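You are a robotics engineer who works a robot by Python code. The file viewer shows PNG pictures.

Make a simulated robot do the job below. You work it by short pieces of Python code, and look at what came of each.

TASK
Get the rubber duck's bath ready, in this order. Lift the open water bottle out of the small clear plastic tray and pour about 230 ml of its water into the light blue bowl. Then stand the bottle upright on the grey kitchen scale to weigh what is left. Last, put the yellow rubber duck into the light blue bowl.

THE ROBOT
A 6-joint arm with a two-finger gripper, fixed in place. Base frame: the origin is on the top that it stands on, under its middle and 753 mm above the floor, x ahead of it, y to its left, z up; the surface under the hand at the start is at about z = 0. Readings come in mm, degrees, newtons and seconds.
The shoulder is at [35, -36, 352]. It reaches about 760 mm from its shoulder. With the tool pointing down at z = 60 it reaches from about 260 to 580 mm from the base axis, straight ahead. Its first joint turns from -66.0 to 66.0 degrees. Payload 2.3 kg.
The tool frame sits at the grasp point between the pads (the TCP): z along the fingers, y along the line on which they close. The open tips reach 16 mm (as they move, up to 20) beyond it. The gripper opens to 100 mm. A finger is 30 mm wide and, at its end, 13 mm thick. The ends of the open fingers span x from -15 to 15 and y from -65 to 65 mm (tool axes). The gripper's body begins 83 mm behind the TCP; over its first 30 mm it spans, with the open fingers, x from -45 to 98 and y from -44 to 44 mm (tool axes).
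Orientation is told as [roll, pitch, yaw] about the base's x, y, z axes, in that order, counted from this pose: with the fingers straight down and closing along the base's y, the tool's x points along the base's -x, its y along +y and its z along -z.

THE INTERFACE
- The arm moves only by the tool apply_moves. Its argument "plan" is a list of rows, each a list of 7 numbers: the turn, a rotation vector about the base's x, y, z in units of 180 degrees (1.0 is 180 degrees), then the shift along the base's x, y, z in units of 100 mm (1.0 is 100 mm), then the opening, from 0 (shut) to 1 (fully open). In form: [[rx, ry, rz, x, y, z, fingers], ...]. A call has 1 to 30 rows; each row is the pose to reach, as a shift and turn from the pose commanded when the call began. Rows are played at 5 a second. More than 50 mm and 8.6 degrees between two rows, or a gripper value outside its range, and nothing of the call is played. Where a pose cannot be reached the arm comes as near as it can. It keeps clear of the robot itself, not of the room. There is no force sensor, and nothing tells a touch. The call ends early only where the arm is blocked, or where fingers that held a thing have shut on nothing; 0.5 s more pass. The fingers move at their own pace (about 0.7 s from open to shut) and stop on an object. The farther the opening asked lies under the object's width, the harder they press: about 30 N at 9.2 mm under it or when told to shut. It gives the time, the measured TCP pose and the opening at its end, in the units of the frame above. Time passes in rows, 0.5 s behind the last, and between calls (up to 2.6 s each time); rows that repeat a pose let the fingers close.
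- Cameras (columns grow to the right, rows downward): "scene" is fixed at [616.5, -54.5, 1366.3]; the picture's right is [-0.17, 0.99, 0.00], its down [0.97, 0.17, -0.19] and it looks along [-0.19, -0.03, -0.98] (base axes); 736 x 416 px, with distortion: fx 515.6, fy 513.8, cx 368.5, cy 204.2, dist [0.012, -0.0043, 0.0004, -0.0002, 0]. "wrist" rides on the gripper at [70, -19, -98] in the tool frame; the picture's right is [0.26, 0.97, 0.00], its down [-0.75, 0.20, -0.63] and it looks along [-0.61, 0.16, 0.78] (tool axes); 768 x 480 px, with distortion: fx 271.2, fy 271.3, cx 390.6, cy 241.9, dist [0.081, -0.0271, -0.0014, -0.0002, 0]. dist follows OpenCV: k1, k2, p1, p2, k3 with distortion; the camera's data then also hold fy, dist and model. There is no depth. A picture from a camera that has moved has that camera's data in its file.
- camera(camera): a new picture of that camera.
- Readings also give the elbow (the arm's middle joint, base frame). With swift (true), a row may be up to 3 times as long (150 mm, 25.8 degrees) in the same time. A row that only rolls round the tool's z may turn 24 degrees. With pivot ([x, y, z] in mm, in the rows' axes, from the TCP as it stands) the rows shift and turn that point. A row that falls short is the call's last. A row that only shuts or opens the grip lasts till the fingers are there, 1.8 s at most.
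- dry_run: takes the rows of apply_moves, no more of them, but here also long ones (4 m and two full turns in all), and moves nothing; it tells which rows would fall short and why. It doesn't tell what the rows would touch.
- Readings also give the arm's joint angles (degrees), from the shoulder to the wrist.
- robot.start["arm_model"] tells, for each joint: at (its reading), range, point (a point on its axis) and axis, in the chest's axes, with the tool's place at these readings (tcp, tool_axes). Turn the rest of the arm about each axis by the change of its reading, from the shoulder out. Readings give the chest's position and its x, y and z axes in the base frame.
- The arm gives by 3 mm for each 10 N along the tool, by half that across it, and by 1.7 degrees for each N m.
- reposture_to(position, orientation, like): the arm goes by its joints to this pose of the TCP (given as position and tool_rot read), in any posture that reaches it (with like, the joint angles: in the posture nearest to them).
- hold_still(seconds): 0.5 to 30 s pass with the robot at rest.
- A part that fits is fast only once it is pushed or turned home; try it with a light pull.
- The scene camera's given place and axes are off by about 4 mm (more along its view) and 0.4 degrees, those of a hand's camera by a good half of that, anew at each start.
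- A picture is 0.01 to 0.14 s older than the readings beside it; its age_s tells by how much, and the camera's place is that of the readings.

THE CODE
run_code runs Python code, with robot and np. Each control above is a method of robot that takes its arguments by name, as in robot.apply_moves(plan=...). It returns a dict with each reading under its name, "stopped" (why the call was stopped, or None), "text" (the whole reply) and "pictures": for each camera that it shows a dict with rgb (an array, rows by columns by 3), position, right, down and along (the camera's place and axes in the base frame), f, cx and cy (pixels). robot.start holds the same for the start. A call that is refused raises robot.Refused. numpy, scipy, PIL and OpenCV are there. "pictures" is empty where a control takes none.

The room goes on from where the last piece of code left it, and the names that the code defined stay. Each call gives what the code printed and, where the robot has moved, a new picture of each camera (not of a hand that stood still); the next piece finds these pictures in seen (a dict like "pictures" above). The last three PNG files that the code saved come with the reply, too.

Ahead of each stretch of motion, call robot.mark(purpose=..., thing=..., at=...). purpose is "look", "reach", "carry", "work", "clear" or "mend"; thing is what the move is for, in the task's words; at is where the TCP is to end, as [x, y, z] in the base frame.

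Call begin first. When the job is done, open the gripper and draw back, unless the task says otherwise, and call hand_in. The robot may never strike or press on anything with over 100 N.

Request:
begin()

```text
The code runs in /workdir/runs/start0.
clock: 0.0
position: [255.7, -263.6, 310.0]
tool_rot: [0.0, 0.0, -0.1]
grip_width: 99.8
joint angles: [45.8, 14.5, 0.0, 108.3, 0.0, 57.2, -45.8]
elbow: [104.7, -106.4, 633.3]
chest position: [-1.0, 0.5, 351.8]
chest axes: [[1.0, 0.0, 0.0], [0.0, 1.0, 0.0], [0.0, 0.0, 1.0]]
at 0 s; pictures: scene, wrist
```

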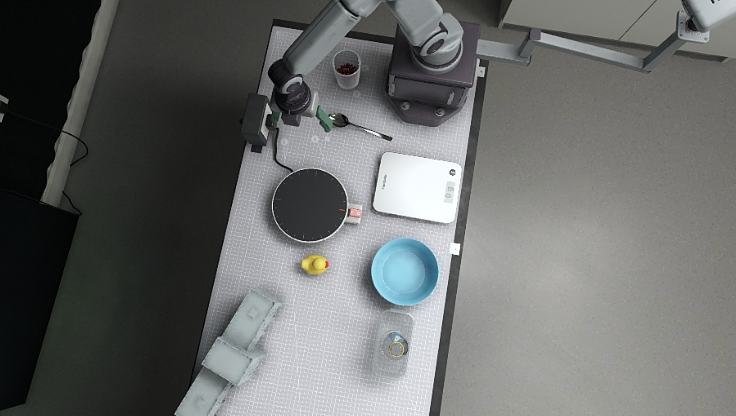

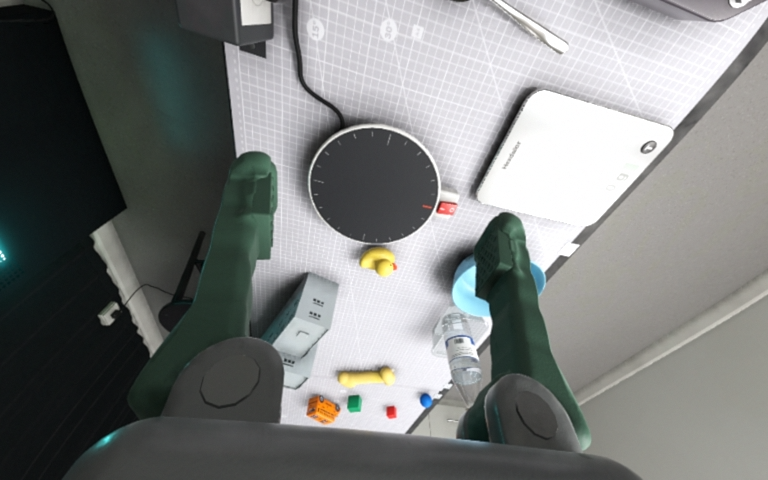

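```python
import cv2, numpy as np
from PIL import Image
S=robot.start
for k,v in S.items():
    if k!='pictures': print(k,':',v)
for c,p in S['pictures'].items():
    print(c,{k:(v if k!='rgb' else v.shape) for k,v in p.items()})
def crop(p,x0,y0,x1,y1,s,name):
    im=p['rgb'][y0:y1,x0:x1] if isinstance(p,dict) else p[y0:y1,x0:x1]
    im=cv2.resize(im,None,fx=s,fy=s,interpolation=cv2.INTER_CUBIC)
    Image.fromarray(im).save(name)
P0=S['pictures']
crop(P0['scene'],280,130,490,400,4,'a.png')
crop(P0['wrist'],400,230,560,420,6,'b.png')
crop(P0['scene'],360,295,440,390,10,'c.png')
print([m for m in dir(robot) if not m.startswith('_')])
```

```text
stopped : None
text : clock: 0.0
position: [255.7, -263.6, 310.0]
tool_rot: [0.0, 0.0, -0.1]
grip_width: 99.8
joint angles: [45.8, 14.5, 0.0, 108.3, 0.0, 57.2, -45.8]
elbow: [104.7, -106.4, 633.3]
chest position: [-1.0, 0.5, 351.8]
chest axes: [[1.0, 0.0, 0.0], [0.0, 1.0, 0.0], [0.0, 0.0, 1.0]]
clock : 0.0
position : [255.7, -263.6, 310.0]
tool_rot : [0.0, 0.0, -0.1]
grip_width : 99.8
joint angles : [45.8, 14.5, 0.0, 108.3, 0.0, 57.2, -45.8]
elbow : [104.7, -106.4, 633.3]
chest position : [-1.0, 0.5, 351.8]
chest axes : [[1.0, 0.0, 0.0], [0.0, 1.0, 0.0], [0.0, 0.0, 1.0]]
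arm_model : {'at': [45.82, 14.46, 0.0, 108.35, -0.01, 57.17, -45.81], 'range': [[-64.0, 64.0], [-84.0, 118.0], [0.0, 0.0], [2.0, 147.0], [-164.0, 164.0], [-115.0, 115.0], [-172.0, 172.0]], 'point': [[0.0, 0.0, -112.0], [34.8, -35.9, 0.0], [50.4, -51.8, 86.3], [104.1, -107.2, 281.1], [159.5, -164.2, 260.9], [256.3, -263.8, 171.3], [256.3, -263.8, 108.3]], 'axis': [[0.0, 0.0, -1.0], [0.7172, 0.6969, 0.0], [0.0, 0.0, 0.0], [0.7172, 0.6969, 0.0], [0.5857, -0.6028, -0.5419], [0.7171, 0.6969, -0.0001], [0.0001, -0.0003, -1.0]], 'slides': [False, False, False, False, False, False, False], 'tcp': [256.3, -263.8, -41.7], 'tool_axes': [[-1.0, 0.0002, -0.0001], [0.0002, 1.0, -0.0003], [0.0001, -0.0003, -1.0]]}
scene {'position': array([ 616.5,  -54.5, 1366.3]), 'right': array([-0.1714,  0.9852,  0.    ]), 'down': array([ 0.9669,  0.1682, -0.1918]), 'along': array([-0.189 , -0.0329, -0.9814]), 'f': 515.6, 'cx': 368.5, 'cy': 204.2, 'fy': 513.8, 'dist': array([ 0.012 , -0.0043,  0.0004, -0.0002,  0.    ]), 'model': 'radial', 'age_s': 0.028, 'rgb': (416, 736, 3)}
wrist {'position': array([ 187.1, -283.3,  408.1]), 'right': array([-2.581e-01,  9.661e-01,  2.000e-04]), 'down': array([0.7505, 0.2004, 0.6298]), 'along': array([ 0.6084,  0.1627, -0.7768]), 'f': 271.2, 'cx': 390.6, 'cy': 241.9, 'fy': 271.3, 'dist': array([ 0.081 , -0.0271, -0.0014, -0.0002,  0.    ]), 'model': 'radial', 'age_s': 0.017, 'rgb': (480, 768, 3)}
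['Refused', 'start']
at 0 s; pictures: a.png, b.png, c.png
```

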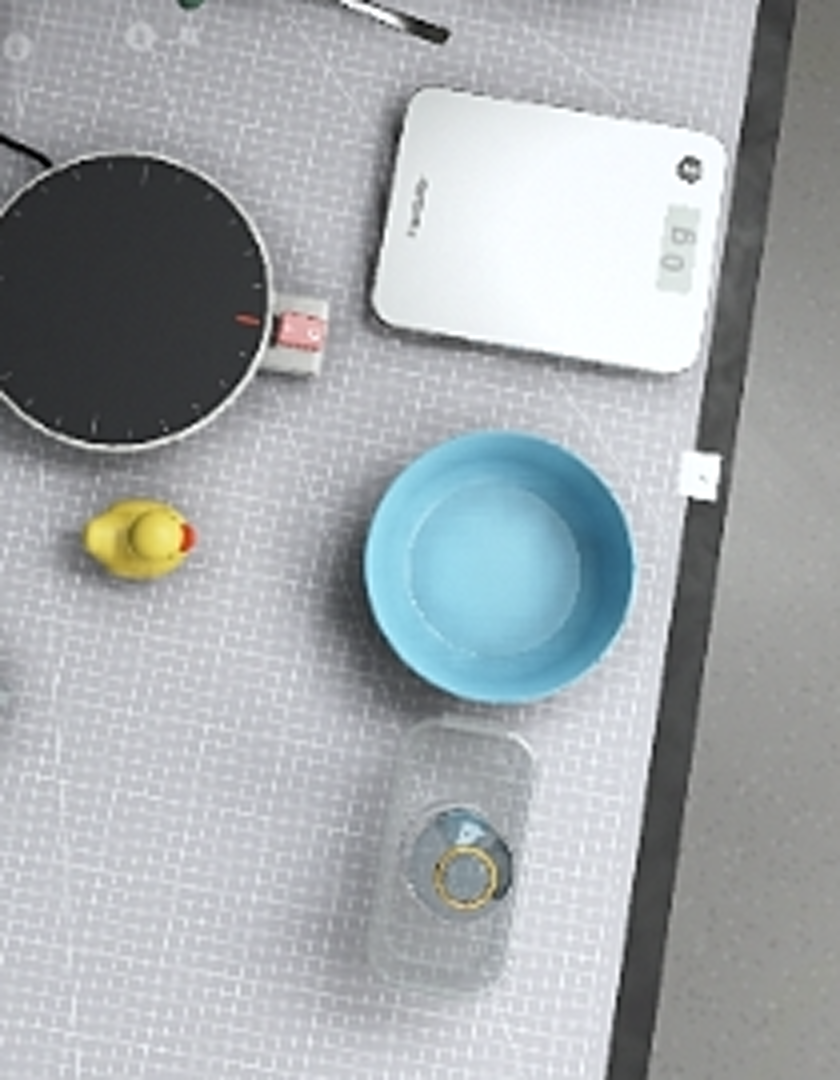

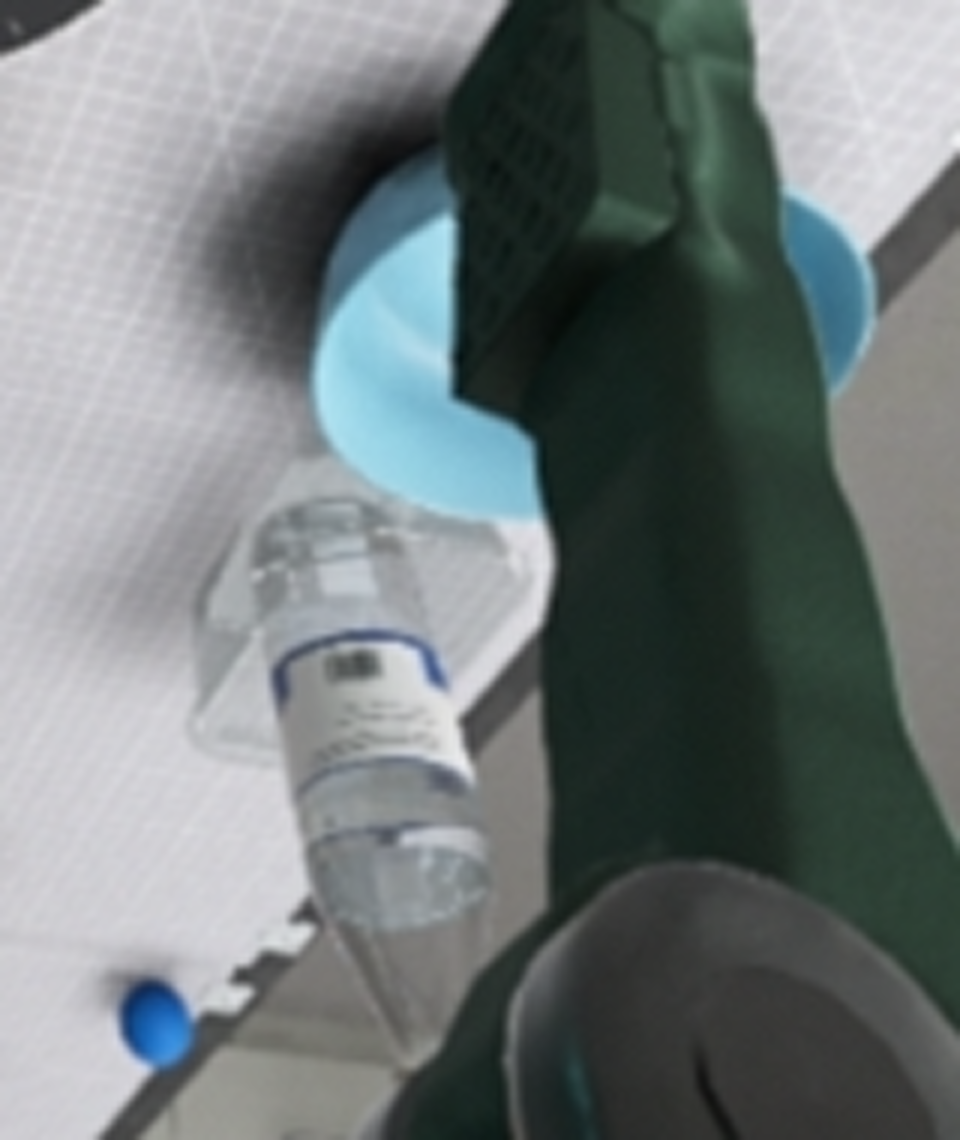

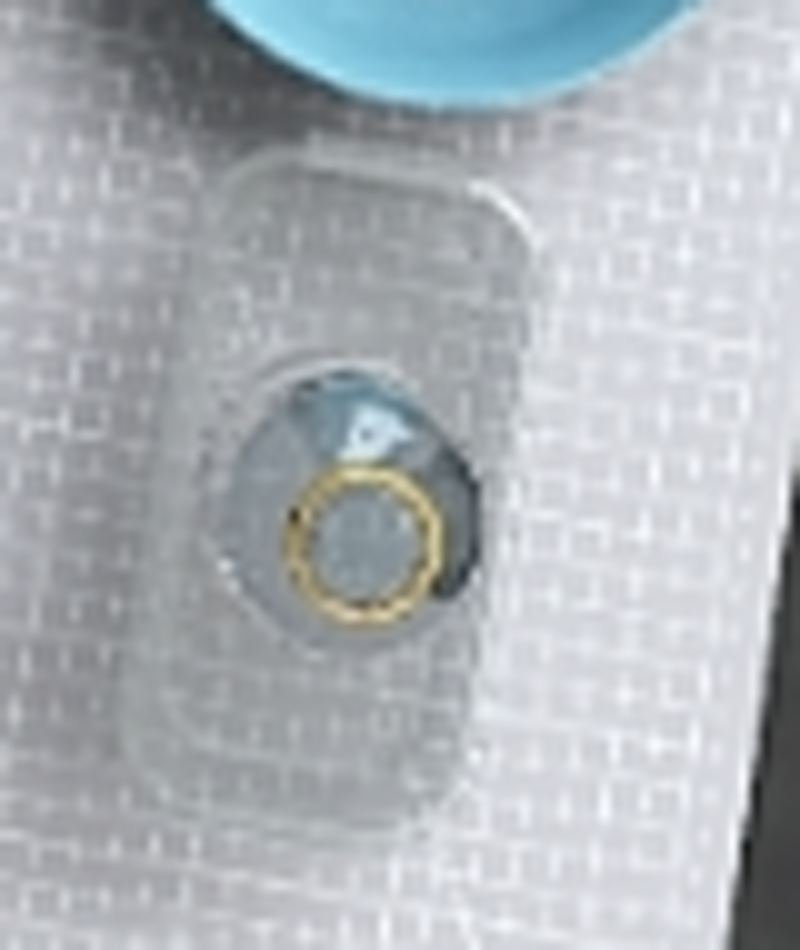

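```python
from scipy.spatial.transform import Rotation as Rot
from scipy.optimize import least_squares
np.set_printoptions(precision=1,suppress=True)
def K(p): return np.array([[p['f'],0,p['cx']],[0,p['fy'],p['cy']],[0,0,1.]])
def Rc(p): return np.array([p['right'],p['down'],p['along']])
def ray(p,uv):
    n=cv2.undistortPointsIter(np.array(uv,float).reshape(-1,1,2),K(p),np.array(p['dist']),None,None,(3,100,1e-9)).reshape(-1,2)
    d=np.c_[n,np.ones(len(n))]@Rc(p)
    d/=np.linalg.norm(d,axis=1)[:,None]
    return d if np.ndim(uv)>1 else d[0]
def onz(p,uv,z):
    d=ray(p,uv);o=np.array(p['position'])
    return o+d*((z-o[2])/d[...,2])[...,None]
def proj(p,X):
    X=np.array(X,float);c=(X.reshape(-1,3)-p['position'])@Rc(p).T
    uv=cv2.projectPoints(c.reshape(-1,1,3),np.zeros(3),np.zeros(3),K(p),np.array(p['dist']))[0].reshape(-1,2)
    return uv if X.ndim>1 else uv[0]
def tri(*obs):
    A=np.zeros((3,3));b=np.zeros(3)
    for p,uv in obs:
        d=ray(p,uv);M=np.eye(3)-np.outer(d,d);A+=M;b+=M@p['position']
    X=np.linalg.solve(A,b)
    return X,[proj(p,X)-uv for p,uv in obs]
sc,wr=P0['scene'],P0['wrist']
for z in (0,100,200,230,260): print('mouth',z,onz(sc,[396,349.1],z), onz(sc,[388,349.1],z)-onz(sc,[404,349.1],z))
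print('mouth tri',tri((sc,[396,349.1]),(wr,[474,411])))
print('bottom tri',tri((sc,[393,338]),(wr,[452,320])))
print('duck head',tri((sc,[318.5,263.5]),(wr,[385,269])))
print('duck beak',tri((sc,[327.5,264.2]),(wr,[395.5,267])))
print('scale button',tri((sc,[452,172]),(wr,[648.5,147])))
print('red mark',tri((sc,[341.5,209.7]),(wr,[427,206.5])))
for n,uv,z in [('bowl',[404.7,271.5],70),('bowlL',[371,271.5],70),('bowlR',[438.5,271.5],70),('sc1',[383,151],20),('sc2',[463,163],20),('sc3',[454,225],20),('sc4',[371,211],20),('tray1',[381,308],50),('tray2',[415,313],50),('tray3',[406,381],50),('tray4',[371,375],50),('turn',[310,204],30),('castle',[282,303],50),('castle',[265,356],80),('castle',[250,290],50),('cup',[346,65],100)]:
    print(n,onz(sc,uv,z))
# averaged pictures
def avg(cam,n=6):
    ps=[robot.camera(camera=cam)['pictures'][cam] for _ in range(n)]
    p=dict(ps[-1]);p['rgb']=np.mean([q['rgb'].astype(float) for q in ps],0).round().astype(np.uint8);return p
def virt(p,target,up=(0,0,1),fov_mm=300,W=900,H=900):
    o=np.array(p['position']);a=np.array(target,float)-o;D=np.linalg.norm(a);a/=D
    r=np.cross(a,up);r/=np.linalg.norm(r);d=np.cross(a,r)
    f=H*D/fov_mm
    u,v=np.meshgrid(np.arange(W),np.arange(H))
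    dirs=a+((u-W/2)/f)[...,None]*r+((v-H/2)/f)[...,None]*d
    uv=proj(p,o+dirs.reshape(-1,3)*100).reshape(H,W,2).astype(np.float32)
    im=cv2.remap(p['rgb'],uv[...,0],uv[...,1],cv2.INTER_CUBIC)
    return dict(rgb=im,position=o,right=r,down=d,along=a,f=f,fy=f,cx=W/2,cy=H/2,dist=np.zeros(5))
def save(im,n): Image.fromarray(im['rgb'] if isinstance(im,dict) else im).save(n)
v=virt(wr,[700,30,110],fov_mm=320);save(v,'a.png')
```

```text
mouth 0 [714.4  33.9   0. ] [  7.  -40.3   0. ]
mouth 100 [707.2  27.4 100. ] [  6.5 -37.3   0. ]
mouth 200 [700.1  20.9 200. ] [  6.  -34.4   0. ]
mouth 230 [697.9  19.  230. ] [  5.8 -33.5   0. ]
mouth 260 [695.8  17.1 260. ] [  5.7 -32.6   0. ]
mouth tri (array([701.3,  18.5, 201.6]), [array([-1.2,  0.4]), array([ 1.5, -0.1])])
bottom tri (array([691.8,  14.2,  11.2]), [array([-3.,  1.]), array([ 3.4, -0.4])])
duck head (array([ 536.8, -199.3,   45. ]), [array([-0.5,  0.1]), array([ 0.7, -0.1])])
duck beak (array([ 534.5, -178.2,   36.2]), [array([-1. ,  0.1]), array([ 1.3, -0.1])])
scale button (array([234.1, 105.3,  16.1]), [array([-0.9,  1.2]), array([ 3.9, -1.9])])
red mark (array([ 389.1, -167.9,   41.9]), [array([-0.9,  0.3]), array([ 1.5, -0.3])])
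bowl [520.6  20.6  70. ]
bowlL [535.1 -62.4  70. ]
bowlR [506.1 103.7  70. ]
sc1 [204.9 -86.2  20. ]
sc2 [201.3 132.4  20. ]
sc3 [373.8 132.3  20. ]
sc4 [374.3 -89.9  20. ]
tray1 [619.1 -22.3  50. ]
tray2 [616.7  63.3  50. ]
tray3 [780.7  66.7  50. ]
tray4 [781.6 -19.6  50. ]
turn [ 385.1 -251.6   30. ]
castle [ 649.4 -268.7   50. ]
castle [ 778.2 -278.4   80. ]
castle [ 631.6 -354.5   50. ]
cup [  12.5 -219.9  100. ]
at 0 s; pictures: a.png
```

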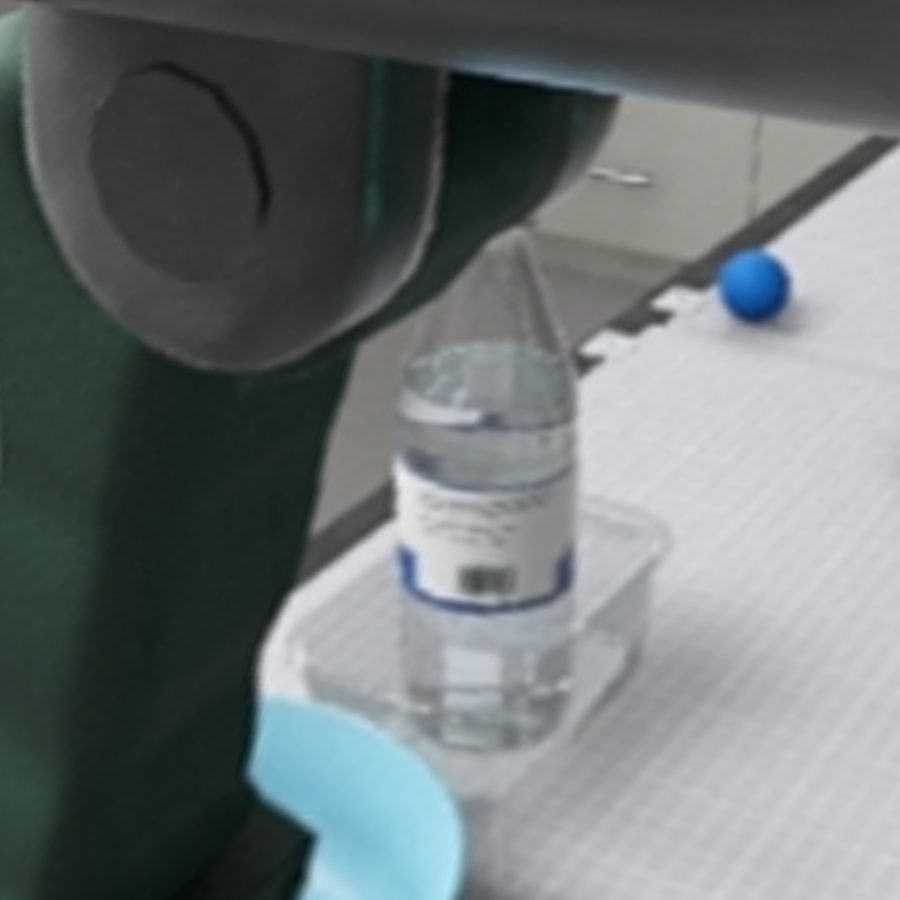

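```python
AM=S['arm_model'];CH=np.array(S['chest position'])
JI=[0,1,3,4,5,6]
q0=np.array(AM['at'])[JI];JP=np.array(AM['point'])[JI];JA=np.array(AM['axis'])[JI];JA/=np.linalg.norm(JA,axis=1)[:,None];JR=np.array(AM['range'])[JI]
T0=np.array(AM['tool_axes']).T
def fk(q,full=False):
    R=np.eye(3);t=np.zeros(3);pts=[];axs=[]
    for i in range(6):
        pts.append(R@JP[i]+t+CH);axs.append(R@JA[i])
        Ri=Rot.from_rotvec(JA[i]*np.radians(q[i]-q0[i])).as_matrix()
        t=t+R@(JP[i]-Ri@JP[i]);R=R@Ri
    p=R@np.array(AM['tcp'])+t+CH
    return (p,R@T0,np.array(pts),np.array(axs)) if full else (p,R@T0)
def ik(p,R,q):
    q=np.array(q,float)
    for it in range(60):
        pp,RR,pts,axs=fk(q,True)
        e=np.r_[p-pp,200*Rot.from_matrix(R@RR.T).as_rotvec()]
        if np.linalg.norm(e)<0.01:break
        J=np.r_[np.cross(axs,pp-pts).T,200*axs.T]
        dq=np.degrees(np.linalg.solve(J.T@J+4*np.eye(6),J.T@e));q+=dq*min(1,15/np.abs(dq).max())
    return q,np.linalg.norm(e)
RD=np.diag([-1.,1,-1])
def Rz(a):return Rot.from_euler('z',a,degrees=True).as_matrix()
def Ry(a):return Rot.from_euler('y',a,degrees=True).as_matrix()
def Rtool(h,th): return Rz(h)@Ry(-(90-th))@RD
def Rrpy(r): return Rot.from_euler('xyz',r,degrees=True).as_matrix()@RD
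def Rtilt(d,a): return Rz(d)@Ry(a)@Rz(-d)
def interp(p0,R0,p1,R1,s):
    return p0+(p1-p0)*s, Rot.from_rotvec(Rot.from_matrix(R1@R0.T).as_rotvec()*s).as_matrix()@R0
def follow(q,poses):
    out=[]
    for p,R in poses:
        q,e=ik(p,R,q);out.append(np.r_[q,e])
    return np.array(out)
ps,Rs=np.array(S['position']),Rrpy(S['tool_rot'])
# bowl rim
hsv=cv2.cvtColor(sc['rgb'],cv2.COLOR_RGB2HSV)
big=cv2.resize(sc['rgb'],None,fx=4,fy=4,interpolation=cv2.INTER_CUBIC).astype(int)
m=((big[...,2]-big[...,0])>55).astype(np.uint8)
c=max(cv2.findContours(m,cv2.RETR_EXTERNAL,cv2.CHAIN_APPROX_NONE)[0],key=len)[:,0]
rim_s=(c[::8]+.5)/4-.5
rim_w=(np.array([[314,385],[322,435],[350,470],[400,497],[460,515],[530,519],[335,315],[380,258],[440,217],[795,192],[850,240],[876,310],[860,365],[836,395]])+.5)/6-.5+[400,230]
def res(x):
    return np.r_[(np.linalg.norm(onz(sc,rim_s,x[2])[:,:2]-x[:2]-x[4:6],axis=1)-x[3])/3,np.linalg.norm(onz(wr,rim_w,x[2])[:,:2]-x[:2],axis=1)-x[3],x[4:6]/5]
f=least_squares(res,[520,20,70,85,0,0]);print('bowl',f.x,np.abs(f.fun).max())
for h in (0,20,30,40):
  for th in (35,40):
    pg=np.array([700,20,110.]);Rg=Rtool(h,th)
    o=follow(q0,[interp(ps,Rs,pg,Rg,s) for s in np.linspace(0,1,25)])
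    print(h,th,o[-1],fk(o[-1,:6],True)[2][4])
```

```text
bowl [520.5  14.6  60.1  84.1  -2.2   5.8] 1.627817896210658
0 35 [  -2.1   76.6   61.5  187.7   13.1 -186.3    0. ] [525.5  20.  232.2]
0 40 [  -2.1   76.4   57.5  202.6    4.1 -201.2    0. ] [536.8  20.  246.9]
20 35 [   4.3   78.9   55.4  108.3   20.8 -124.     0. ] [536.1 -39.7 232.2]
20 40 [  3.8  78.8  51.4  82.9  18.1 -98.4   0. ] [546.7 -35.9 246.9]
30 35 [   7.    82.7   45.9   85.4   29.7 -108.1    0. ] [548.9 -67.3 232.2]
30 40 [  6.3  82.9  41.6  68.2  29.3 -90.7   0. ] [558.7 -61.6 246.9]
40 35 [  9.3  91.3  25.5  66.5  42.6 -93.1   0. ] [566.4 -92.2 232.2]
40 40 [  8.4  95.7  12.1  51.5  47.1 -76.4   0. ] [575.  -84.9 246.9]
at 0 s; pictures: none, as the robot has not moved
```

```python
wa=avg('wrist',8);sa=avg('scene',8)
v=virt(wa,[700,15,110],fov_mm=280);save(v,'a.png')
crop(sa,360,295,440,390,10,'c.png')
def onvert(p,uv,c,off=0):
    o=np.array(p['position']);n=np.r_[np.array(c[:2])-o[:2],0];n/=np.linalg.norm(n)
    d=ray(p,uv);t=((np.r_[c[:2],0]-o)@n-off)/(d@n);return o+d*t[...,None]
v1=virt(wr,[700,30,110],fov_mm=320)
for n,uv,off in [('L',[395,450],0),('R',[579,450],0),('Lb',[401,690],0),('Rb',[573,690],0),('label top',[487,490],31),('label bot',[487,613],31),('water front',[487,429],31),('water back',[487,343],-31),('bottom',[487,752],27),('neck',[523,228],0)]:
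    print(n,onvert(v1,uv,[701,16],off))
print('tray corner',tri((v1,[668,535]),(sc,[373.5,372])))
pg=np.array([700,17,105.])
for th in (35,40):
 Rg=Rtool(30,th)
 qg=follow(q0,[interp(ps,Rs,pg,Rg,s) for s in np.linspace(0,1,25)])[-1,:6]
 for h in (10,20,30,45,60,75):
  for rel in (-90,-65,65,90):
    d=h+rel;u=Rz(d)@[1,0,0]
    lip=np.array([520,15,115.])-25*u
    off=np.array([0,0,108.])+12*u
    poses=[]
    pu=lip-60*u;pu[2]=200
    poses+=[interp(pg,Rg,pg+[0,0,95],Rg,s) for s in np.linspace(0,1,5)]
    poses+=[interp(pg+[0,0,95],Rg,pu,Rtool(h,th),s) for s in np.linspace(0,1,8)]
    Re=Rtilt(d,90);pe=lip-Re@off
    poses+=[interp(pu,Rtool(h,th),pe,Re@Rtool(h,th),s) for s in np.linspace(0,1,12)]
    o=follow(qg,poses)
    print(th,h,rel,'end',o[-1],'tcp',pe,'wrist',fk(o[-1,:6],True)[2][4],'j4',o[:,3].min().round(),o[:,3].max().round(),'j5min',o[:,4].min().round(),'j6',o[:,5].min().round(),o[:,5].max().round())
```

```text
L [685.   43.5 112.9]
R [717.5 -12.4 113.5]
Lb [685.5  42.7  12.2]
Rb [717.9 -13.1  13.1]
label top [674.5  -0.2 113.5]
label bot [674.8  -0.5  65.2]
water front [674.4   0.  136.3]
water back [727.9  31.4 140.8]
bottom [678.5   1.    3.7]
neck [706.9   5.8 195.6]
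tray corner (array([774.8, -18.5,  54.4]), [array([-10.3,  -0.4]), array([-1.6,  0.4])])
35 10 -90 end [  0.8  81.2 105.  134.   94.3 -94.4   0. ] tcp [496.9 146.  127. ] wrist [346.3  -4.6 126.9] j4 76.0 182.0 j5min 26.0 j6 -180.0 -94.0
35 10 -65 end [  9.9  68.  104.9  94.7  69.  -67.5   0. ] tcp [443.7 123.9 127. ] wrist [384.2 -66.9 200.7] j4 76.0 180.0 j5min 27.0 j6 -180.0 -68.0
35 10 65 end [  -7.    67.2  110.8  240.4   68.8 -286.8    0. ] tcp [ 485.6 -113.5  127. ] wrist [364.5  45.5 200.8] j4 76.0 240.0 j5min 28.0 j6 -287.0 -97.0
35 10 90 end [   4.3   81.2  103.9  200.8   94.7 -268.2    0. ] tcp [ 543.1 -116.   127. ] wrist [350.1 -25.9 127. ] j4 76.0 201.0 j5min 28.0 j6 -268.0 -97.0
35 20 -90 end [  5.7  81.2 103.1 119.3  92.1 -93.8   0. ] tcp [474.5 140.  127. ] wrist [352.3 -34.5 126.9] j4 76.0 164.0 j5min 28.0 j6 -177.0 -94.0
35 20 -65 end [ 12.6  69.1  99.3  80.6  71.2 -62.8   0. ] tcp [426. 109. 127.] wrist [400.5 -89.2 200.7] j4 76.0 162.0 j5min 28.0 j6 -179.0 -63.0
35 20 65 end [  -2.8   67.1  112.2  225.7   69.2 -285.5    0. ] tcp [ 508.4 -117.5  127. ] wrist [361.6  18.  200.8] j4 76.0 226.0 j5min 30.0 j6 -286.0 -97.0
35 20 90 end [   8.7   81.3  100.7  186.3   92.  -269.8    0. ] tcp [ 565.5 -110.   127. ] wrist [359.8 -54.8 127. ] j4 76.0 186.0 j5min 30.0 j6 -270.0 -97.0
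35 30 -90 end [  9.9  81.4  99.5 105.1  90.2 -90.9   0. ] tcp [453.5 130.2 127. ] wrist [363.5 -62.9 126.9] j4 76.0 146.0 j5min 29.0 j6 -174.0 -91.0
35 30 -65 end [ 14.5  70.7  92.2  67.8  75.5 -58.2   0. ] tcp [411.1  91.3 127. ] wrist [ 420.4 -108.3  200.7] j4 68.0 144.0 j5min 30.0 j6 -177.0 -58.0
35 30 65 end [   1.6   67.1  111.8  211.3   68.8 -285.6    0. ] tcp [ 531.6 -117.5  127. ] wrist [363.4  -9.5 200.8] j4 76.0 211.0 j5min 30.0 j6 -286.0 -97.0
35 30 90 end [  12.3   81.7   95.8  172.7   87.6 -269.7    0. ] tcp [ 586.5 -100.2  127. ] wrist [374.3 -81.6 127. ] j4 76.0 173.0 j5min 30.0 j6 -270.0 -97.0
35 45 -90 end [ 14.5  82.4  90.7  85.5  90.5 -83.1   0. ] tcp [426. 109. 127.] wrist [ 389.  -100.7  126.9] j4 76.0 119.0 j5min 30.0 j6 -168.0 -83.0
35 45 -65 end [ 15.9  74.4  79.1  51.6  85.5 -53.1   0. ] tcp [395.   60.5 127. ] wrist [ 455.7 -129.9  200.7] j4 52.0 115.0 j5min 30.0 j6 -170.0 -53.0
35 45 65 end [   7.5   67.6  108.   190.5   65.4 -285.8    0. ] tcp [ 565.5 -110.   127. ] wrist [375.1 -49.2 200.8] j4 76.0 190.0 j5min 29.0 j6 -286.0 -97.0
35 45 90 end [  16.    83.4   85.2  153.5   79.8 -264.9    0. ] tcp [614. -79. 127.] wrist [ 404.3 -116.   127. ] j4 76.0 154.0 j5min 30.0 j6 -265.0 -97.0
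35 60 -90 end [ 17.2  85.   78.   68.7  96.3 -74.2   0. ] tcp [404.8  81.5 127. ] wrist [ 423.4 -130.7  126.9] j4 67.0 96.0 j5min 30.0 j6 -159.0 -74.0
35 60 -65 end [ 16.   80.1  62.2  38.9  99.  -50.9   0. ] tcp [387.5  26.6 127. ] wrist [ 495.4 -141.6  200.7] j4 39.0 94.0 j5min 30.0 j6 -159.0 -51.0
35 60 65 end [  12.1   68.8  100.6  169.8   59.3 -283.     0. ] tcp [596.3 -93.9 127. ] wrist [396.7 -84.5 200.8] j4 66.0 170.0 j5min 30.0 j6 -283.0 -97.0
35 60 90 end [  17.8   87.    70.5  135.    73.6 -254.3    0. ] tcp [635.2 -51.5 127. ] wrist [ 442.1 -141.5  127. ] j4 66.0 135.0 j5min 30.0 j6 -254.0 -97.0
35 75 -90 end [ 18.   90.   60.5  55.8 107.6 -66.    0. ] tcp [391.5  49.4 127. ] wrist [ 464.4 -150.7  126.9] j4 52.0 86.0 j5min 30.0 j6 -151.0 -66.0
35 75 -65 end [ 14.9  89.8  37.4  29.  117.  -50.7   0. ] tcp [389.   -8.1 127. ] wrist [ 536.8 -142.6  200.7] j4 28.0 85.0 j5min 30.0 j6 -149.0 -51.0
35 75 65 end [  14.9   71.3   90.   147.7   53.4 -274.4    0. ] tcp [621.9 -70.5 127. ] wrist [ 426.6 -113.1  200.8] j4 55.0 148.0 j5min 30.0 j6 -274.0 -97.0
35 75 90 end [  17.9   93.8   49.5  116.7   71.5 -237.7    0. ] tcp [648.5 -19.4 127. ] wrist [ 485.3 -156.3  127. ] j4 56.0 117.0 j5min 30.0 j6 -238.0 -97.0
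40 10 -90 end [  2.8  81.3 101.6 127.2  91.7 -92.3   0. ] tcp [496.9 146.  127. ] wrist [360.  -17.2 126.9] j4 59.0 182.0 j5min 20.0 j6 -181.0 -81.0
40 10 -65 end [ 10.4  69.8  99.4  88.1  71.1 -62.    0. ] tcp [443.7 123.9 127. ] wrist [401.1 -73.  195.9] j4 59.0 180.0 j5min 22.0 j6 -180.0 -62.0
40 10 65 end [  -8.5   68.6  106.3  248.    69.2 -291.6    0. ] tcp [ 485.6 -113.5  127. ] wrist [378.2  57.1 196. ] j4 59.0 248.0 j5min 25.0 j6 -292.0 -81.0
40 10 90 end [   1.6   81.3  102.   208.5   92.9 -268.4    0. ] tcp [ 543.1 -116.   127. ] wrist [358.6  -9.5 127. ] j4 59.0 209.0 j5min 24.0 j6 -268.0 -81.0
40 20 -90 end [  6.9  81.4  99.  113.   90.2 -90.4   0. ] tcp [474.5 140.  127. ] wrist [368.  -44.5 126.9] j4 59.0 163.0 j5min 23.0 j6 -175.0 -81.0
40 20 -65 end [ 12.5  71.1  93.4  75.   74.5 -57.5   0. ] tcp [426. 109. 127.] wrist [418.2 -92.4 195.9] j4 59.0 161.0 j5min 24.0 j6 -177.0 -58.0
40 20 65 end [  -4.8   68.3  108.4  233.5   69.2 -289.4    0. ] tcp [ 508.4 -117.5  127. ] wrist [373.1  31.8 196. ] j4 59.0 234.0 j5min 25.0 j6 -289.0 -81.0
40 20 90 end [   5.8   81.4   99.9  194.2   91.2 -269.7    0. ] tcp [ 565.5 -110.   127. ] wrist [365.3 -37.1 127. ] j4 59.0 194.0 j5min 27.0 j6 -270.0 -81.0
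40 30 -90 end [ 10.5  81.9  94.8  99.5  89.4 -86.7   0. ] tcp [453.5 130.2 127. ] wrist [380.7 -70.  126.9] j4 59.0 144.0 j5min 26.0 j6 -170.0 -81.0
40 30 -65 end [ 13.9  73.   86.1  63.3  79.8 -53.7   0. ] tcp [411.1  91.3 127. ] wrist [ 438.4 -108.4  195.9] j4 59.0 142.0 j5min 27.0 j6 -173.0 -54.0
40 30 65 end [  -0.9   68.3  109.   219.3   69.  -288.5    0. ] tcp [ 531.6 -117.5  127. ] wrist [372.4   6.  196. ] j4 59.0 219.0 j5min 24.0 j6 -289.0 -81.0
40 30 90 end [   9.6   81.7   96.1  180.4   87.8 -270.     0. ] tcp [ 586.5 -100.2  127. ] wrist [376.7 -63.2 127. ] j4 59.0 180.0 j5min 30.0 j6 -270.0 -81.0
40 45 -90 end [ 14.2  83.4  85.3  80.9  91.8 -78.8   0. ] tcp [426. 109. 127.] wrist [ 407.4 -103.1  126.9] j4 59.0 116.0 j5min 30.0 j6 -162.0 -79.0
40 45 -65 end [ 14.9  77.1  72.6  48.5  90.7 -49.8   0. ] tcp [395.   60.5 127. ] wrist [ 473.1 -125.3  195.9] j4 48.0 112.0 j5min 30.0 j6 -165.0 -50.0
40 45 65 end [   4.8   68.6  106.7  198.5   66.6 -288.3    0. ] tcp [ 565.5 -110.   127. ] wrist [379.7 -31.9 196. ] j4 59.0 199.0 j5min 24.0 j6 -288.0 -81.0
40 45 90 end [  13.7   83.    87.3  161.1   80.8 -266.9    0. ] tcp [614. -79. 127.] wrist [401.9 -97.6 127. ] j4 59.0 161.0 j5min 30.0 j6 -267.0 -81.0
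40 60 -90 end [ 16.2  86.6  72.   65.4  99.3 -70.6   0. ] tcp [404.8  81.5 127. ] wrist [ 441.8 -128.3  126.9] j4 59.0 90.0 j5min 30.0 j6 -153.0 -71.0
40 60 -65 end [ 14.6  83.4  55.   36.7 104.8 -48.5   0. ] tcp [387.5  26.6 127. ] wrist [ 511.  -132.7  195.9] j4 36.0 87.0 j5min 30.0 j6 -154.0 -48.0
40 60 65 end [   9.6   69.5  101.   178.1   61.6 -286.4    0. ] tcp [596.3 -93.9 127. ] wrist [396.6 -66.6 196. ] j4 59.0 178.0 j5min 26.0 j6 -286.0 -81.0
40 60 90 end [  16.    85.8   74.8  142.4   74.4 -258.3    0. ] tcp [635.2 -51.5 127. ] wrist [ 435.  -124.3  127. ] j4 59.0 142.0 j5min 30.0 j6 -258.0 -81.0
40 75 -90 end [ 16.6  92.4  53.5  53.7 111.9 -63.1   0. ] tcp [391.5  49.4 127. ] wrist [ 481.6 -143.6  126.9] j4 49.0 77.0 j5min 30.0 j6 -147.0 -63.0
40 75 -65 end [ 13.3  95.7  24.7  28.1 125.6 -47.9   0. ] tcp [389.   -8.1 127. ] wrist [ 549.5 -130.   195.9] j4 26.0 75.0 j5min 30.0 j6 -146.0 -48.0
40 75 65 end [  12.8   71.4   92.1  156.9   55.8 -280.     0. ] tcp [621.9 -70.5 127. ] wrist [421.9 -95.7 196. ] j4 51.0 157.0 j5min 30.0 j6 -280.0 -81.0
40 75 90 end [  16.6   91.    57.5  124.    71.1 -244.3    0. ] tcp [648.5 -19.4 127. ] wrist [ 474.  -141.6  127. ] j4 51.0 124.0 j5min 30.0 j6 -244.0 -81.0
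at 0 s; pictures: a.png, c.png
```

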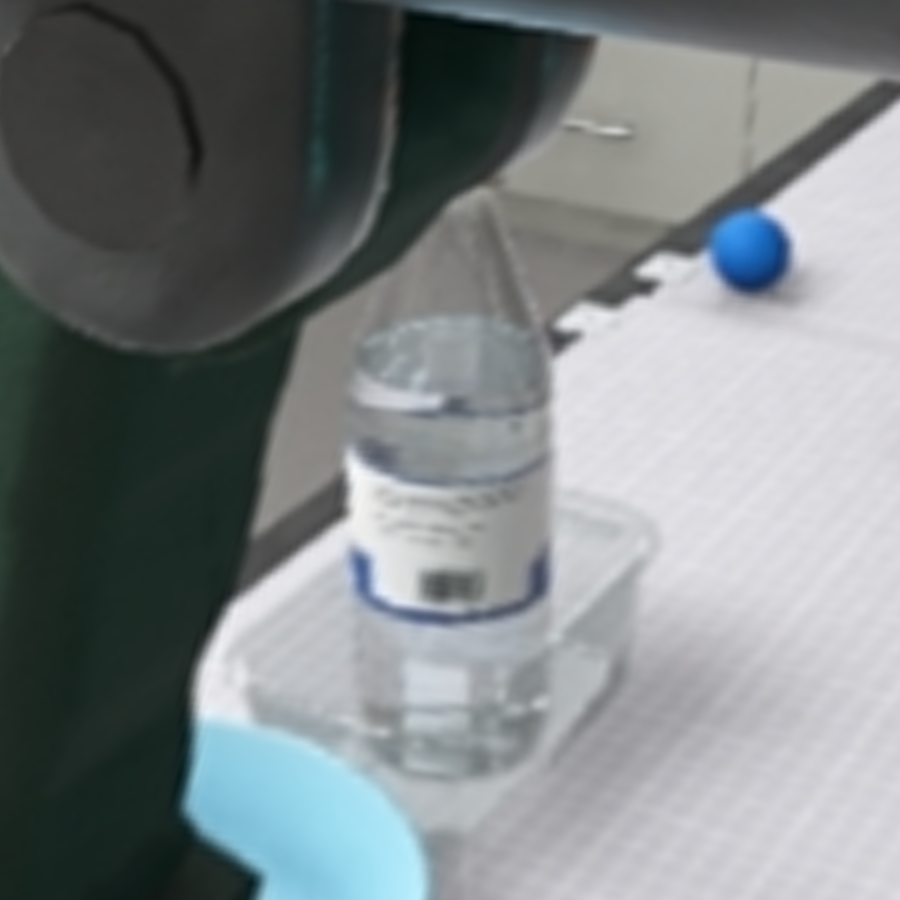

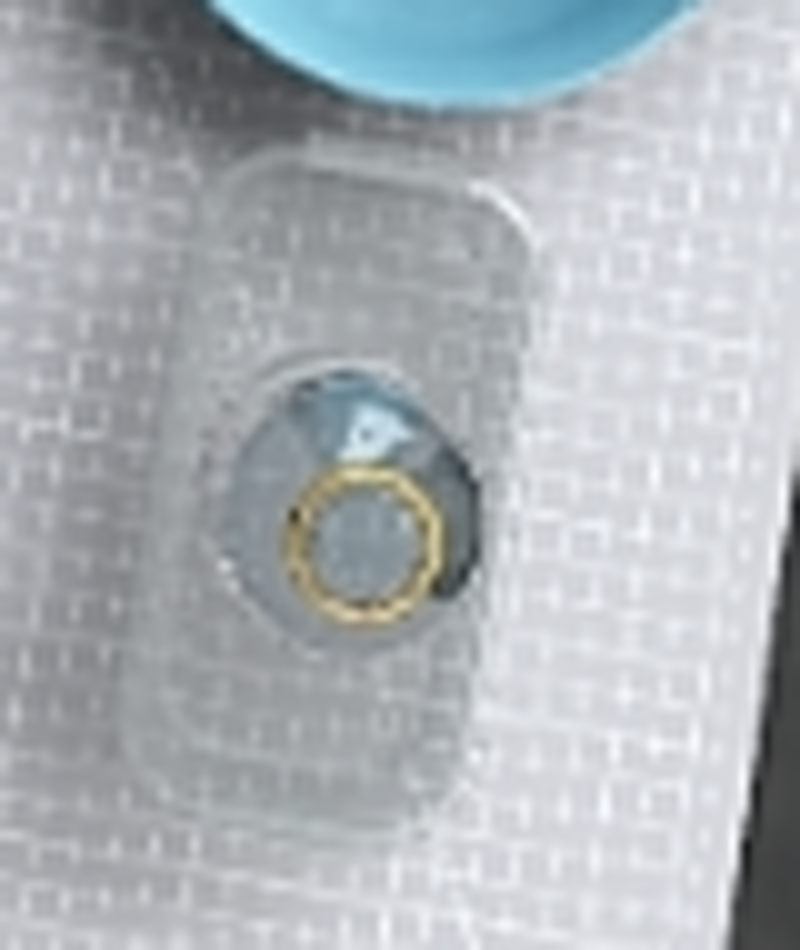

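```python
WT=dict(wr);WT['position']=Rs.T@(wr['position']-ps)
for k in ('right','down','along'):WT[k]=Rs.T@wr[k]
def onx(p,uv,x):
    d=ray(p,uv);o=p['position'];return o+d*(x-o[0])/d[0]
for n,uv in [('pivL top',[245,338]),('pivR top',[520,375]),('pivL c',[230,381]),('pivR c',[536,414]),('knuckL',[128,400]),('knuckR',[590,440]),('tipL',[254,153]),('tipR',[508,213]),('padL back',[270,259]),('padR back',[476,295])]:
    print(n,[onx(WT,uv,x) for x in (-15,0,15,20,25)])
CMD=[ps.copy(),Rs.copy(),1.0];LAST=[S]
def rows_of(poses):
    rows=[]
    for P in poses:
        g=P[2] if len(P)>2 else CMD[2]
        rows.append([float(x) for x in np.r_[Rot.from_matrix(P[1]@CMD[1].T).as_rotvec()/np.pi,(P[0]-CMD[0])/100,g]])
    return rows
def qnow(): return np.array(LAST[0]['joint angles'])[JI]
def check(poses,show=True):
    pp=[CMD]+list(poses)
    dm=[np.linalg.norm(b[0]-a[0]) for a,b in zip(pp,pp[1:])];da=[np.degrees(Rot.from_matrix(b[1]@a[1].T).magnitude()) for a,b in zip(pp,pp[1:])]
    o=follow(qnow(),[P[:2] for P in poses])
    if show:
        for P,a,b,c in zip(poses,dm,da,o):print(P[0],round(a,1),round(b,1),c)
    print('n',len(poses),'max',round(max(dm),1),round(max(da),1),'dq',np.abs(np.diff(np.r_[[qnow()],o[:,:6]],axis=0)).max(0))
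    print(robot.dry_run(plan=rows_of(poses))['text'])
def go(poses):
    r=robot.apply_moves(plan=rows_of(poses));P=poses[-1]
    CMD[0]=np.array(P[0],float);CMD[1]=P[1].copy()
    if len(P)>2:CMD[2]=P[2]
    LAST[0]=r
    print(r['text']);print('stopped',r['stopped'],'err',np.array(r['position'])-CMD[0],np.round(np.degrees(Rot.from_matrix(Rrpy(r['tool_rot'])@CMD[1].T).as_rotvec()),2).tolist())
    return r
def ease(n,a=.25,b=.25):
    t=(np.arange(n*50)+.5)/(n*50);v=np.minimum(1,np.minimum(t/max(a,1e-6),(1-t)/max(b,1e-6)));s=np.cumsum(v);return (s/s[-1])[49::50]
TH=38;HG=30;Rg=Rtool(HG,TH);uh=Rz(HG)@[1,0,0]
pg=np.array([701,15.5,102.]);ppre=pg-95*uh+[0,0,28]
poses=[interp(ps,Rs,ppre,Rg,s) for s in ease(14)]
check(poses)
```

```text
pivL top [array([-15. , -42.4, -51.5]), array([  0. , -38.4, -59.9]), array([ 15. , -34.3, -68.2]), array([ 20., -33., -71.]), array([ 25. , -31.6, -73.8])]
pivR top [array([-15. ,  50.1, -51.1]), array([  0. ,  37.6, -59.5]), array([ 15. ,  25. , -67.9]), array([ 20. ,  20.8, -70.8]), array([ 25. ,  16.6, -73.6])]
pivL c [array([-15. , -41.1, -63.7]), array([  0. , -37.3, -69.9]), array([ 15. , -33.5, -76. ]), array([ 20. , -32.2, -78.1]), array([ 25. , -30.9, -80.2])]
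pivR c [array([-15. ,  50.6, -63. ]), array([  0. ,  37.9, -69.3]), array([ 15. ,  25.3, -75.6]), array([ 20. ,  21.1, -77.7]), array([ 25. ,  16.9, -79.8])]
knuckL [array([-15. , -60.2, -69.7]), array([  0. , -53. , -74.8]), array([ 15. , -45.7, -79.9]), array([ 20. , -43.3, -81.6]), array([ 25. , -40.9, -83.3])]
knuckR [array([-15. ,  66.5, -68.3]), array([  0. ,  51. , -73.6]), array([ 15. ,  35.5, -79. ]), array([ 20. ,  30.4, -80.8]), array([ 25. ,  25.2, -82.6])]
tipL [array([-15. , -82.9,  66.5]), array([  0. , -71.6,  37. ]), array([ 15. , -60.3,   7.4]), array([ 20. , -56.5,  -2.4]), array([ 25. , -52.7, -12.3])]
tipR [array([-15. ,  90.9,  70.1]), array([ 0. , 71. , 39.9]), array([15. , 51.1,  9.7]), array([20. , 44.5, -0.4]), array([ 25. ,  37.9, -10.4])]
padL back [array([-15. , -46.6, -17.9]), array([  0. , -41.8, -32.3]), array([ 15. , -37. , -46.7]), array([ 20. , -35.4, -51.5]), array([ 25. , -33.8, -56.3])]
padR back [array([-15. ,  42.8, -16.8]), array([  0. ,  31.6, -31.4]), array([ 15. ,  20.3, -46. ]), array([ 20. ,  16.6, -50.8]), array([ 25. ,  12.8, -55.7])]
[ 260.6 -260.4  307.6] 6.3 0.8 [ 45.3  14.8 108.6   0.7  56.3 -46.    0. ]
[ 275.5 -251.   300.2] 19.0 2.4 [ 43.7  15.5 109.6   3.1  53.5 -46.9   0. ]
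[ 300.2 -235.2  288. ] 31.7 4.1 [ 41.1  16.9 111.    7.2  48.9 -49.    0. ]
[ 333.5 -214.   271.4] 42.9 5.5 [ 37.6  19.5 112.3  13.8  42.6 -53.3   0. ]
[ 368.1 -191.9  254.3] 44.4 5.7 [ 34.1  23.  112.9  22.3  36.4 -59.9   0. ]
[ 402.6 -169.9  237.1] 44.4 5.7 [ 30.8  27.2 112.5  33.3  31.1 -69.6   0. ]
[ 437.2 -147.8  220. ] 44.4 5.7 [ 27.6  32.  111.1  47.4  27.2 -82.7   0. ]
[ 471.8 -125.7  202.9] 44.4 5.7 [ 24.6  37.4 108.6  63.5  25.5 -98.2   0. ]
[ 506.4 -103.7  185.7] 44.4 5.7 [  21.8   43.3  104.7   78.7   26.  -113.     0. ]
[540.9 -81.6 168.6] 44.4 5.7 [  19.1   49.7   99.3   90.6   28.  -124.7    0. ]
[574.3 -60.4 152. ] 42.9 5.5 [  16.7   56.3   92.5   98.3   30.6 -132.2    0. ]
[599.  -44.6 139.8] 31.7 4.1 [  15.1   61.5   86.2  101.9   32.6 -135.5    0. ]
[613.8 -35.2 132.4] 19.0 2.4 [  14.1   64.8   81.9  103.3   33.8 -136.6    0. ]
[618.7 -32.  130. ] 6.3 0.8 [  13.8   66.    80.3  103.6   34.1 -136.8    0. ]
n 14 max 44.4 5.7 dq [ 3.5  6.6  6.8 16.1  6.3 15.4]
every row is in reach
at 0 s; pictures: scene, wrist
```

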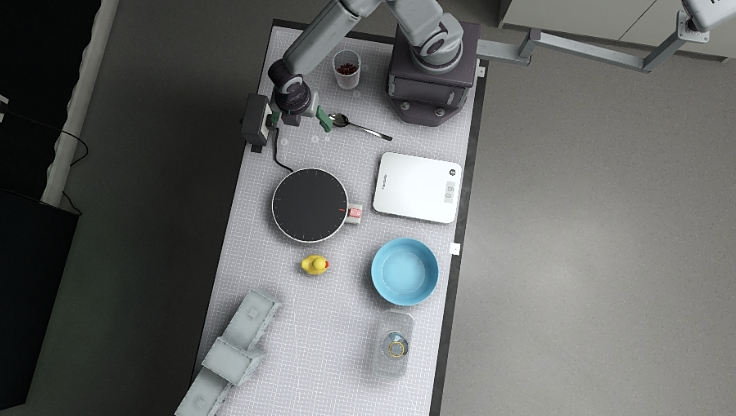

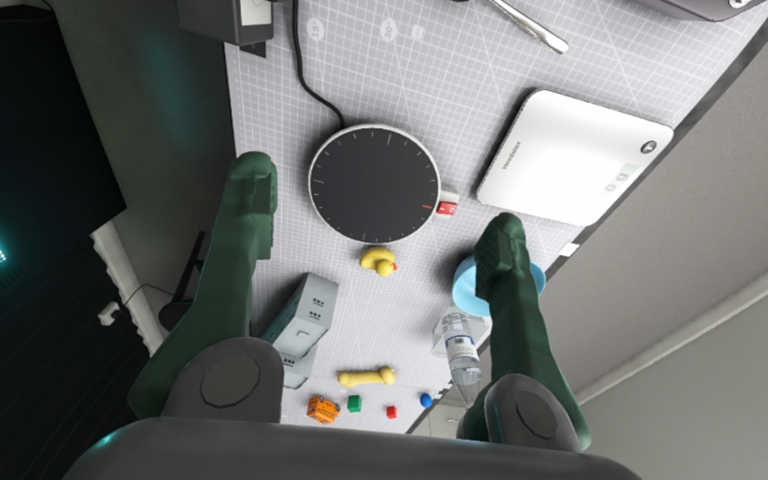

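```python
robot.mark(purpose='reach',thing='open water bottle',at=pg.tolist())
r=go(poses)
W1=avg('wrist',6);S1=avg('scene',2)
v=virt(W1,[701,15.5,W1['position'][2]],fov_mm=300,W=900,H=1000);save(v,'a.png');V1=v
```

```text
clock: 3.2
position: [619.7, -31.6, 129.0]
tool_rot: [-0.2, -51.7, 30.4]
grip_width: 99.8
joint angles: [13.7, 66.0, 0.0, 80.4, 103.4, 34.0, -136.9]
elbow: [320.9, -80.2, 449.4]
joints allow a turn about the tool's z of: [310.0, -30.0]
chest position: [-1.0, 0.5, 351.8]
chest axes: [[1.0, 0.0, 0.0], [0.0, 1.0, 0.0], [0.0, 0.0, 1.0]]
stopped None err [ 1.   0.4 -1. ] [-0.26, 0.2, 0.24]
at 3 s; pictures: scene, wrist, a.png
```

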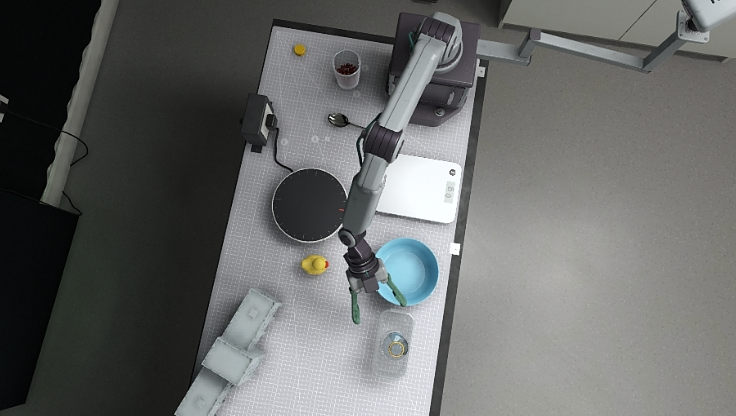

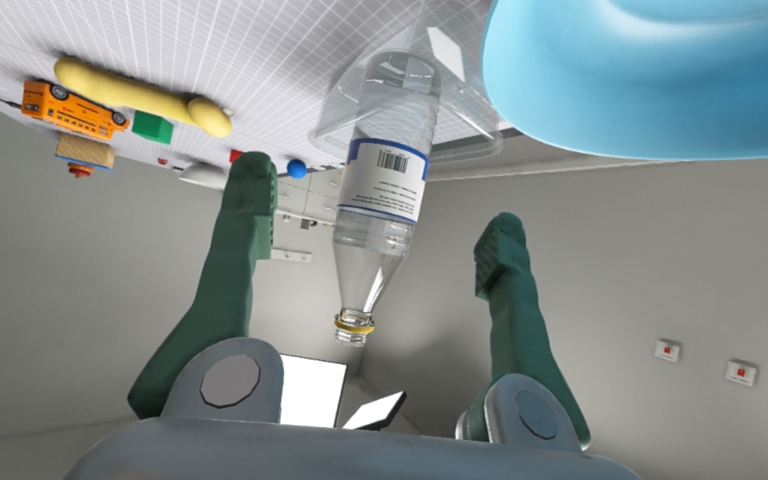

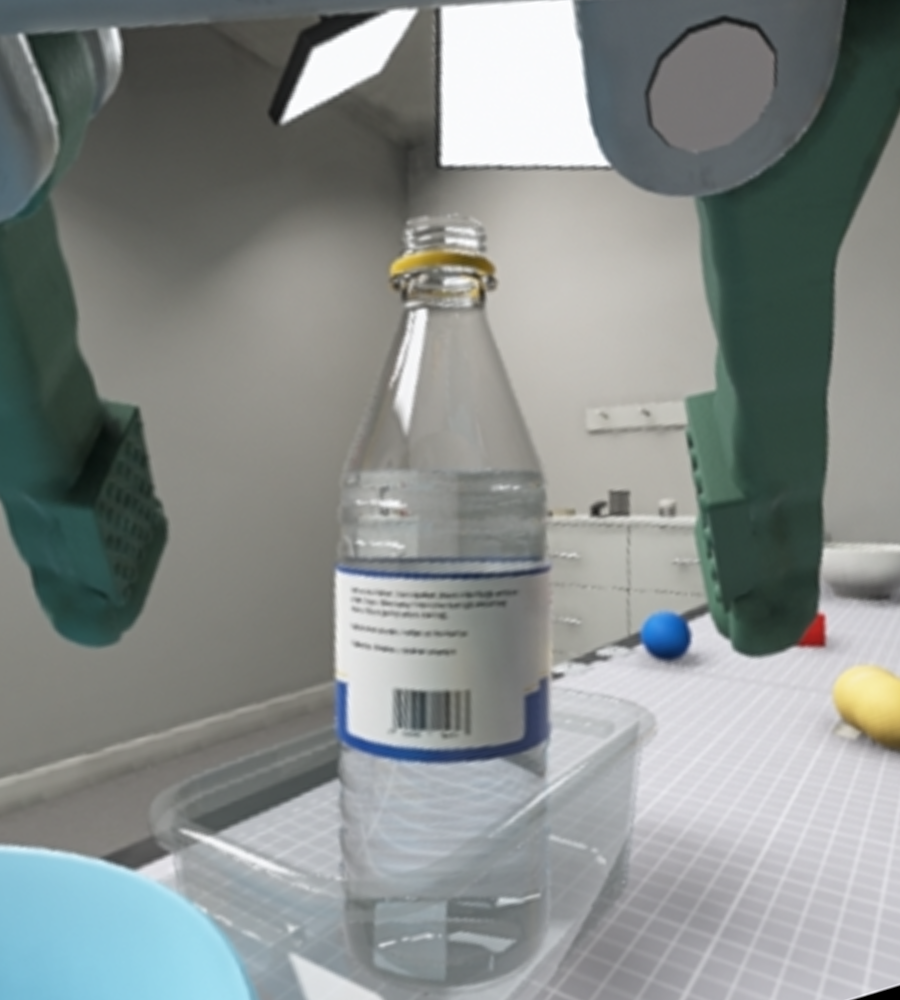

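```python
print(W1['position'])
p1=np.array(r['position']);R1=Rrpy(r['tool_rot'])
print('ring',tri((V1,[443,271]),(sc,[396,349.1])))
print('barcode',tri((V1,[431,711]),(v1,[486,580])))
def draw(p,pts,box,s,name,col=(255,0,0),rad=2):
    x0,y0,x1,y1=box;im=cv2.resize(p['rgb'][y0:y1,x0:x1],None,fx=s,fy=s,interpolation=cv2.INTER_CUBIC)
    for u in proj(p,np.array(pts)):
        cv2.circle(im,(int(round((u[0]-x0+.5)*s-.5)),int(round((u[1]-y0+.5)*s-.5))),rad,col,-1)
    save(im,name)
draw(S1,[p1+R1@[x,y,16] for x in (-10,10) for y in (-63,-50,50,63)]+[p1],(335,230,445,370),8,'a.png',rad=3)
v=virt(W1,[700,17.5,W1['position'][2]],fov_mm=320,W=700,H=2560);V1b=v
save(v['rgb'][520:1500],'b.png');save(v['rgb'][1560:2560],'c.png')
```

```text
[ 524.  -108.3  134.6]
ring (array([700.6,  19.5, 204. ]), [array([-4.7, -0.1]), array([-0.6,  0.3])])
barcode (array([666.7,  -3.8,  83.1]), [array([ 3.2, -1.3]), array([-2.3,  1. ])])
at 3 s; pictures: a.png, b.png, c.png
```

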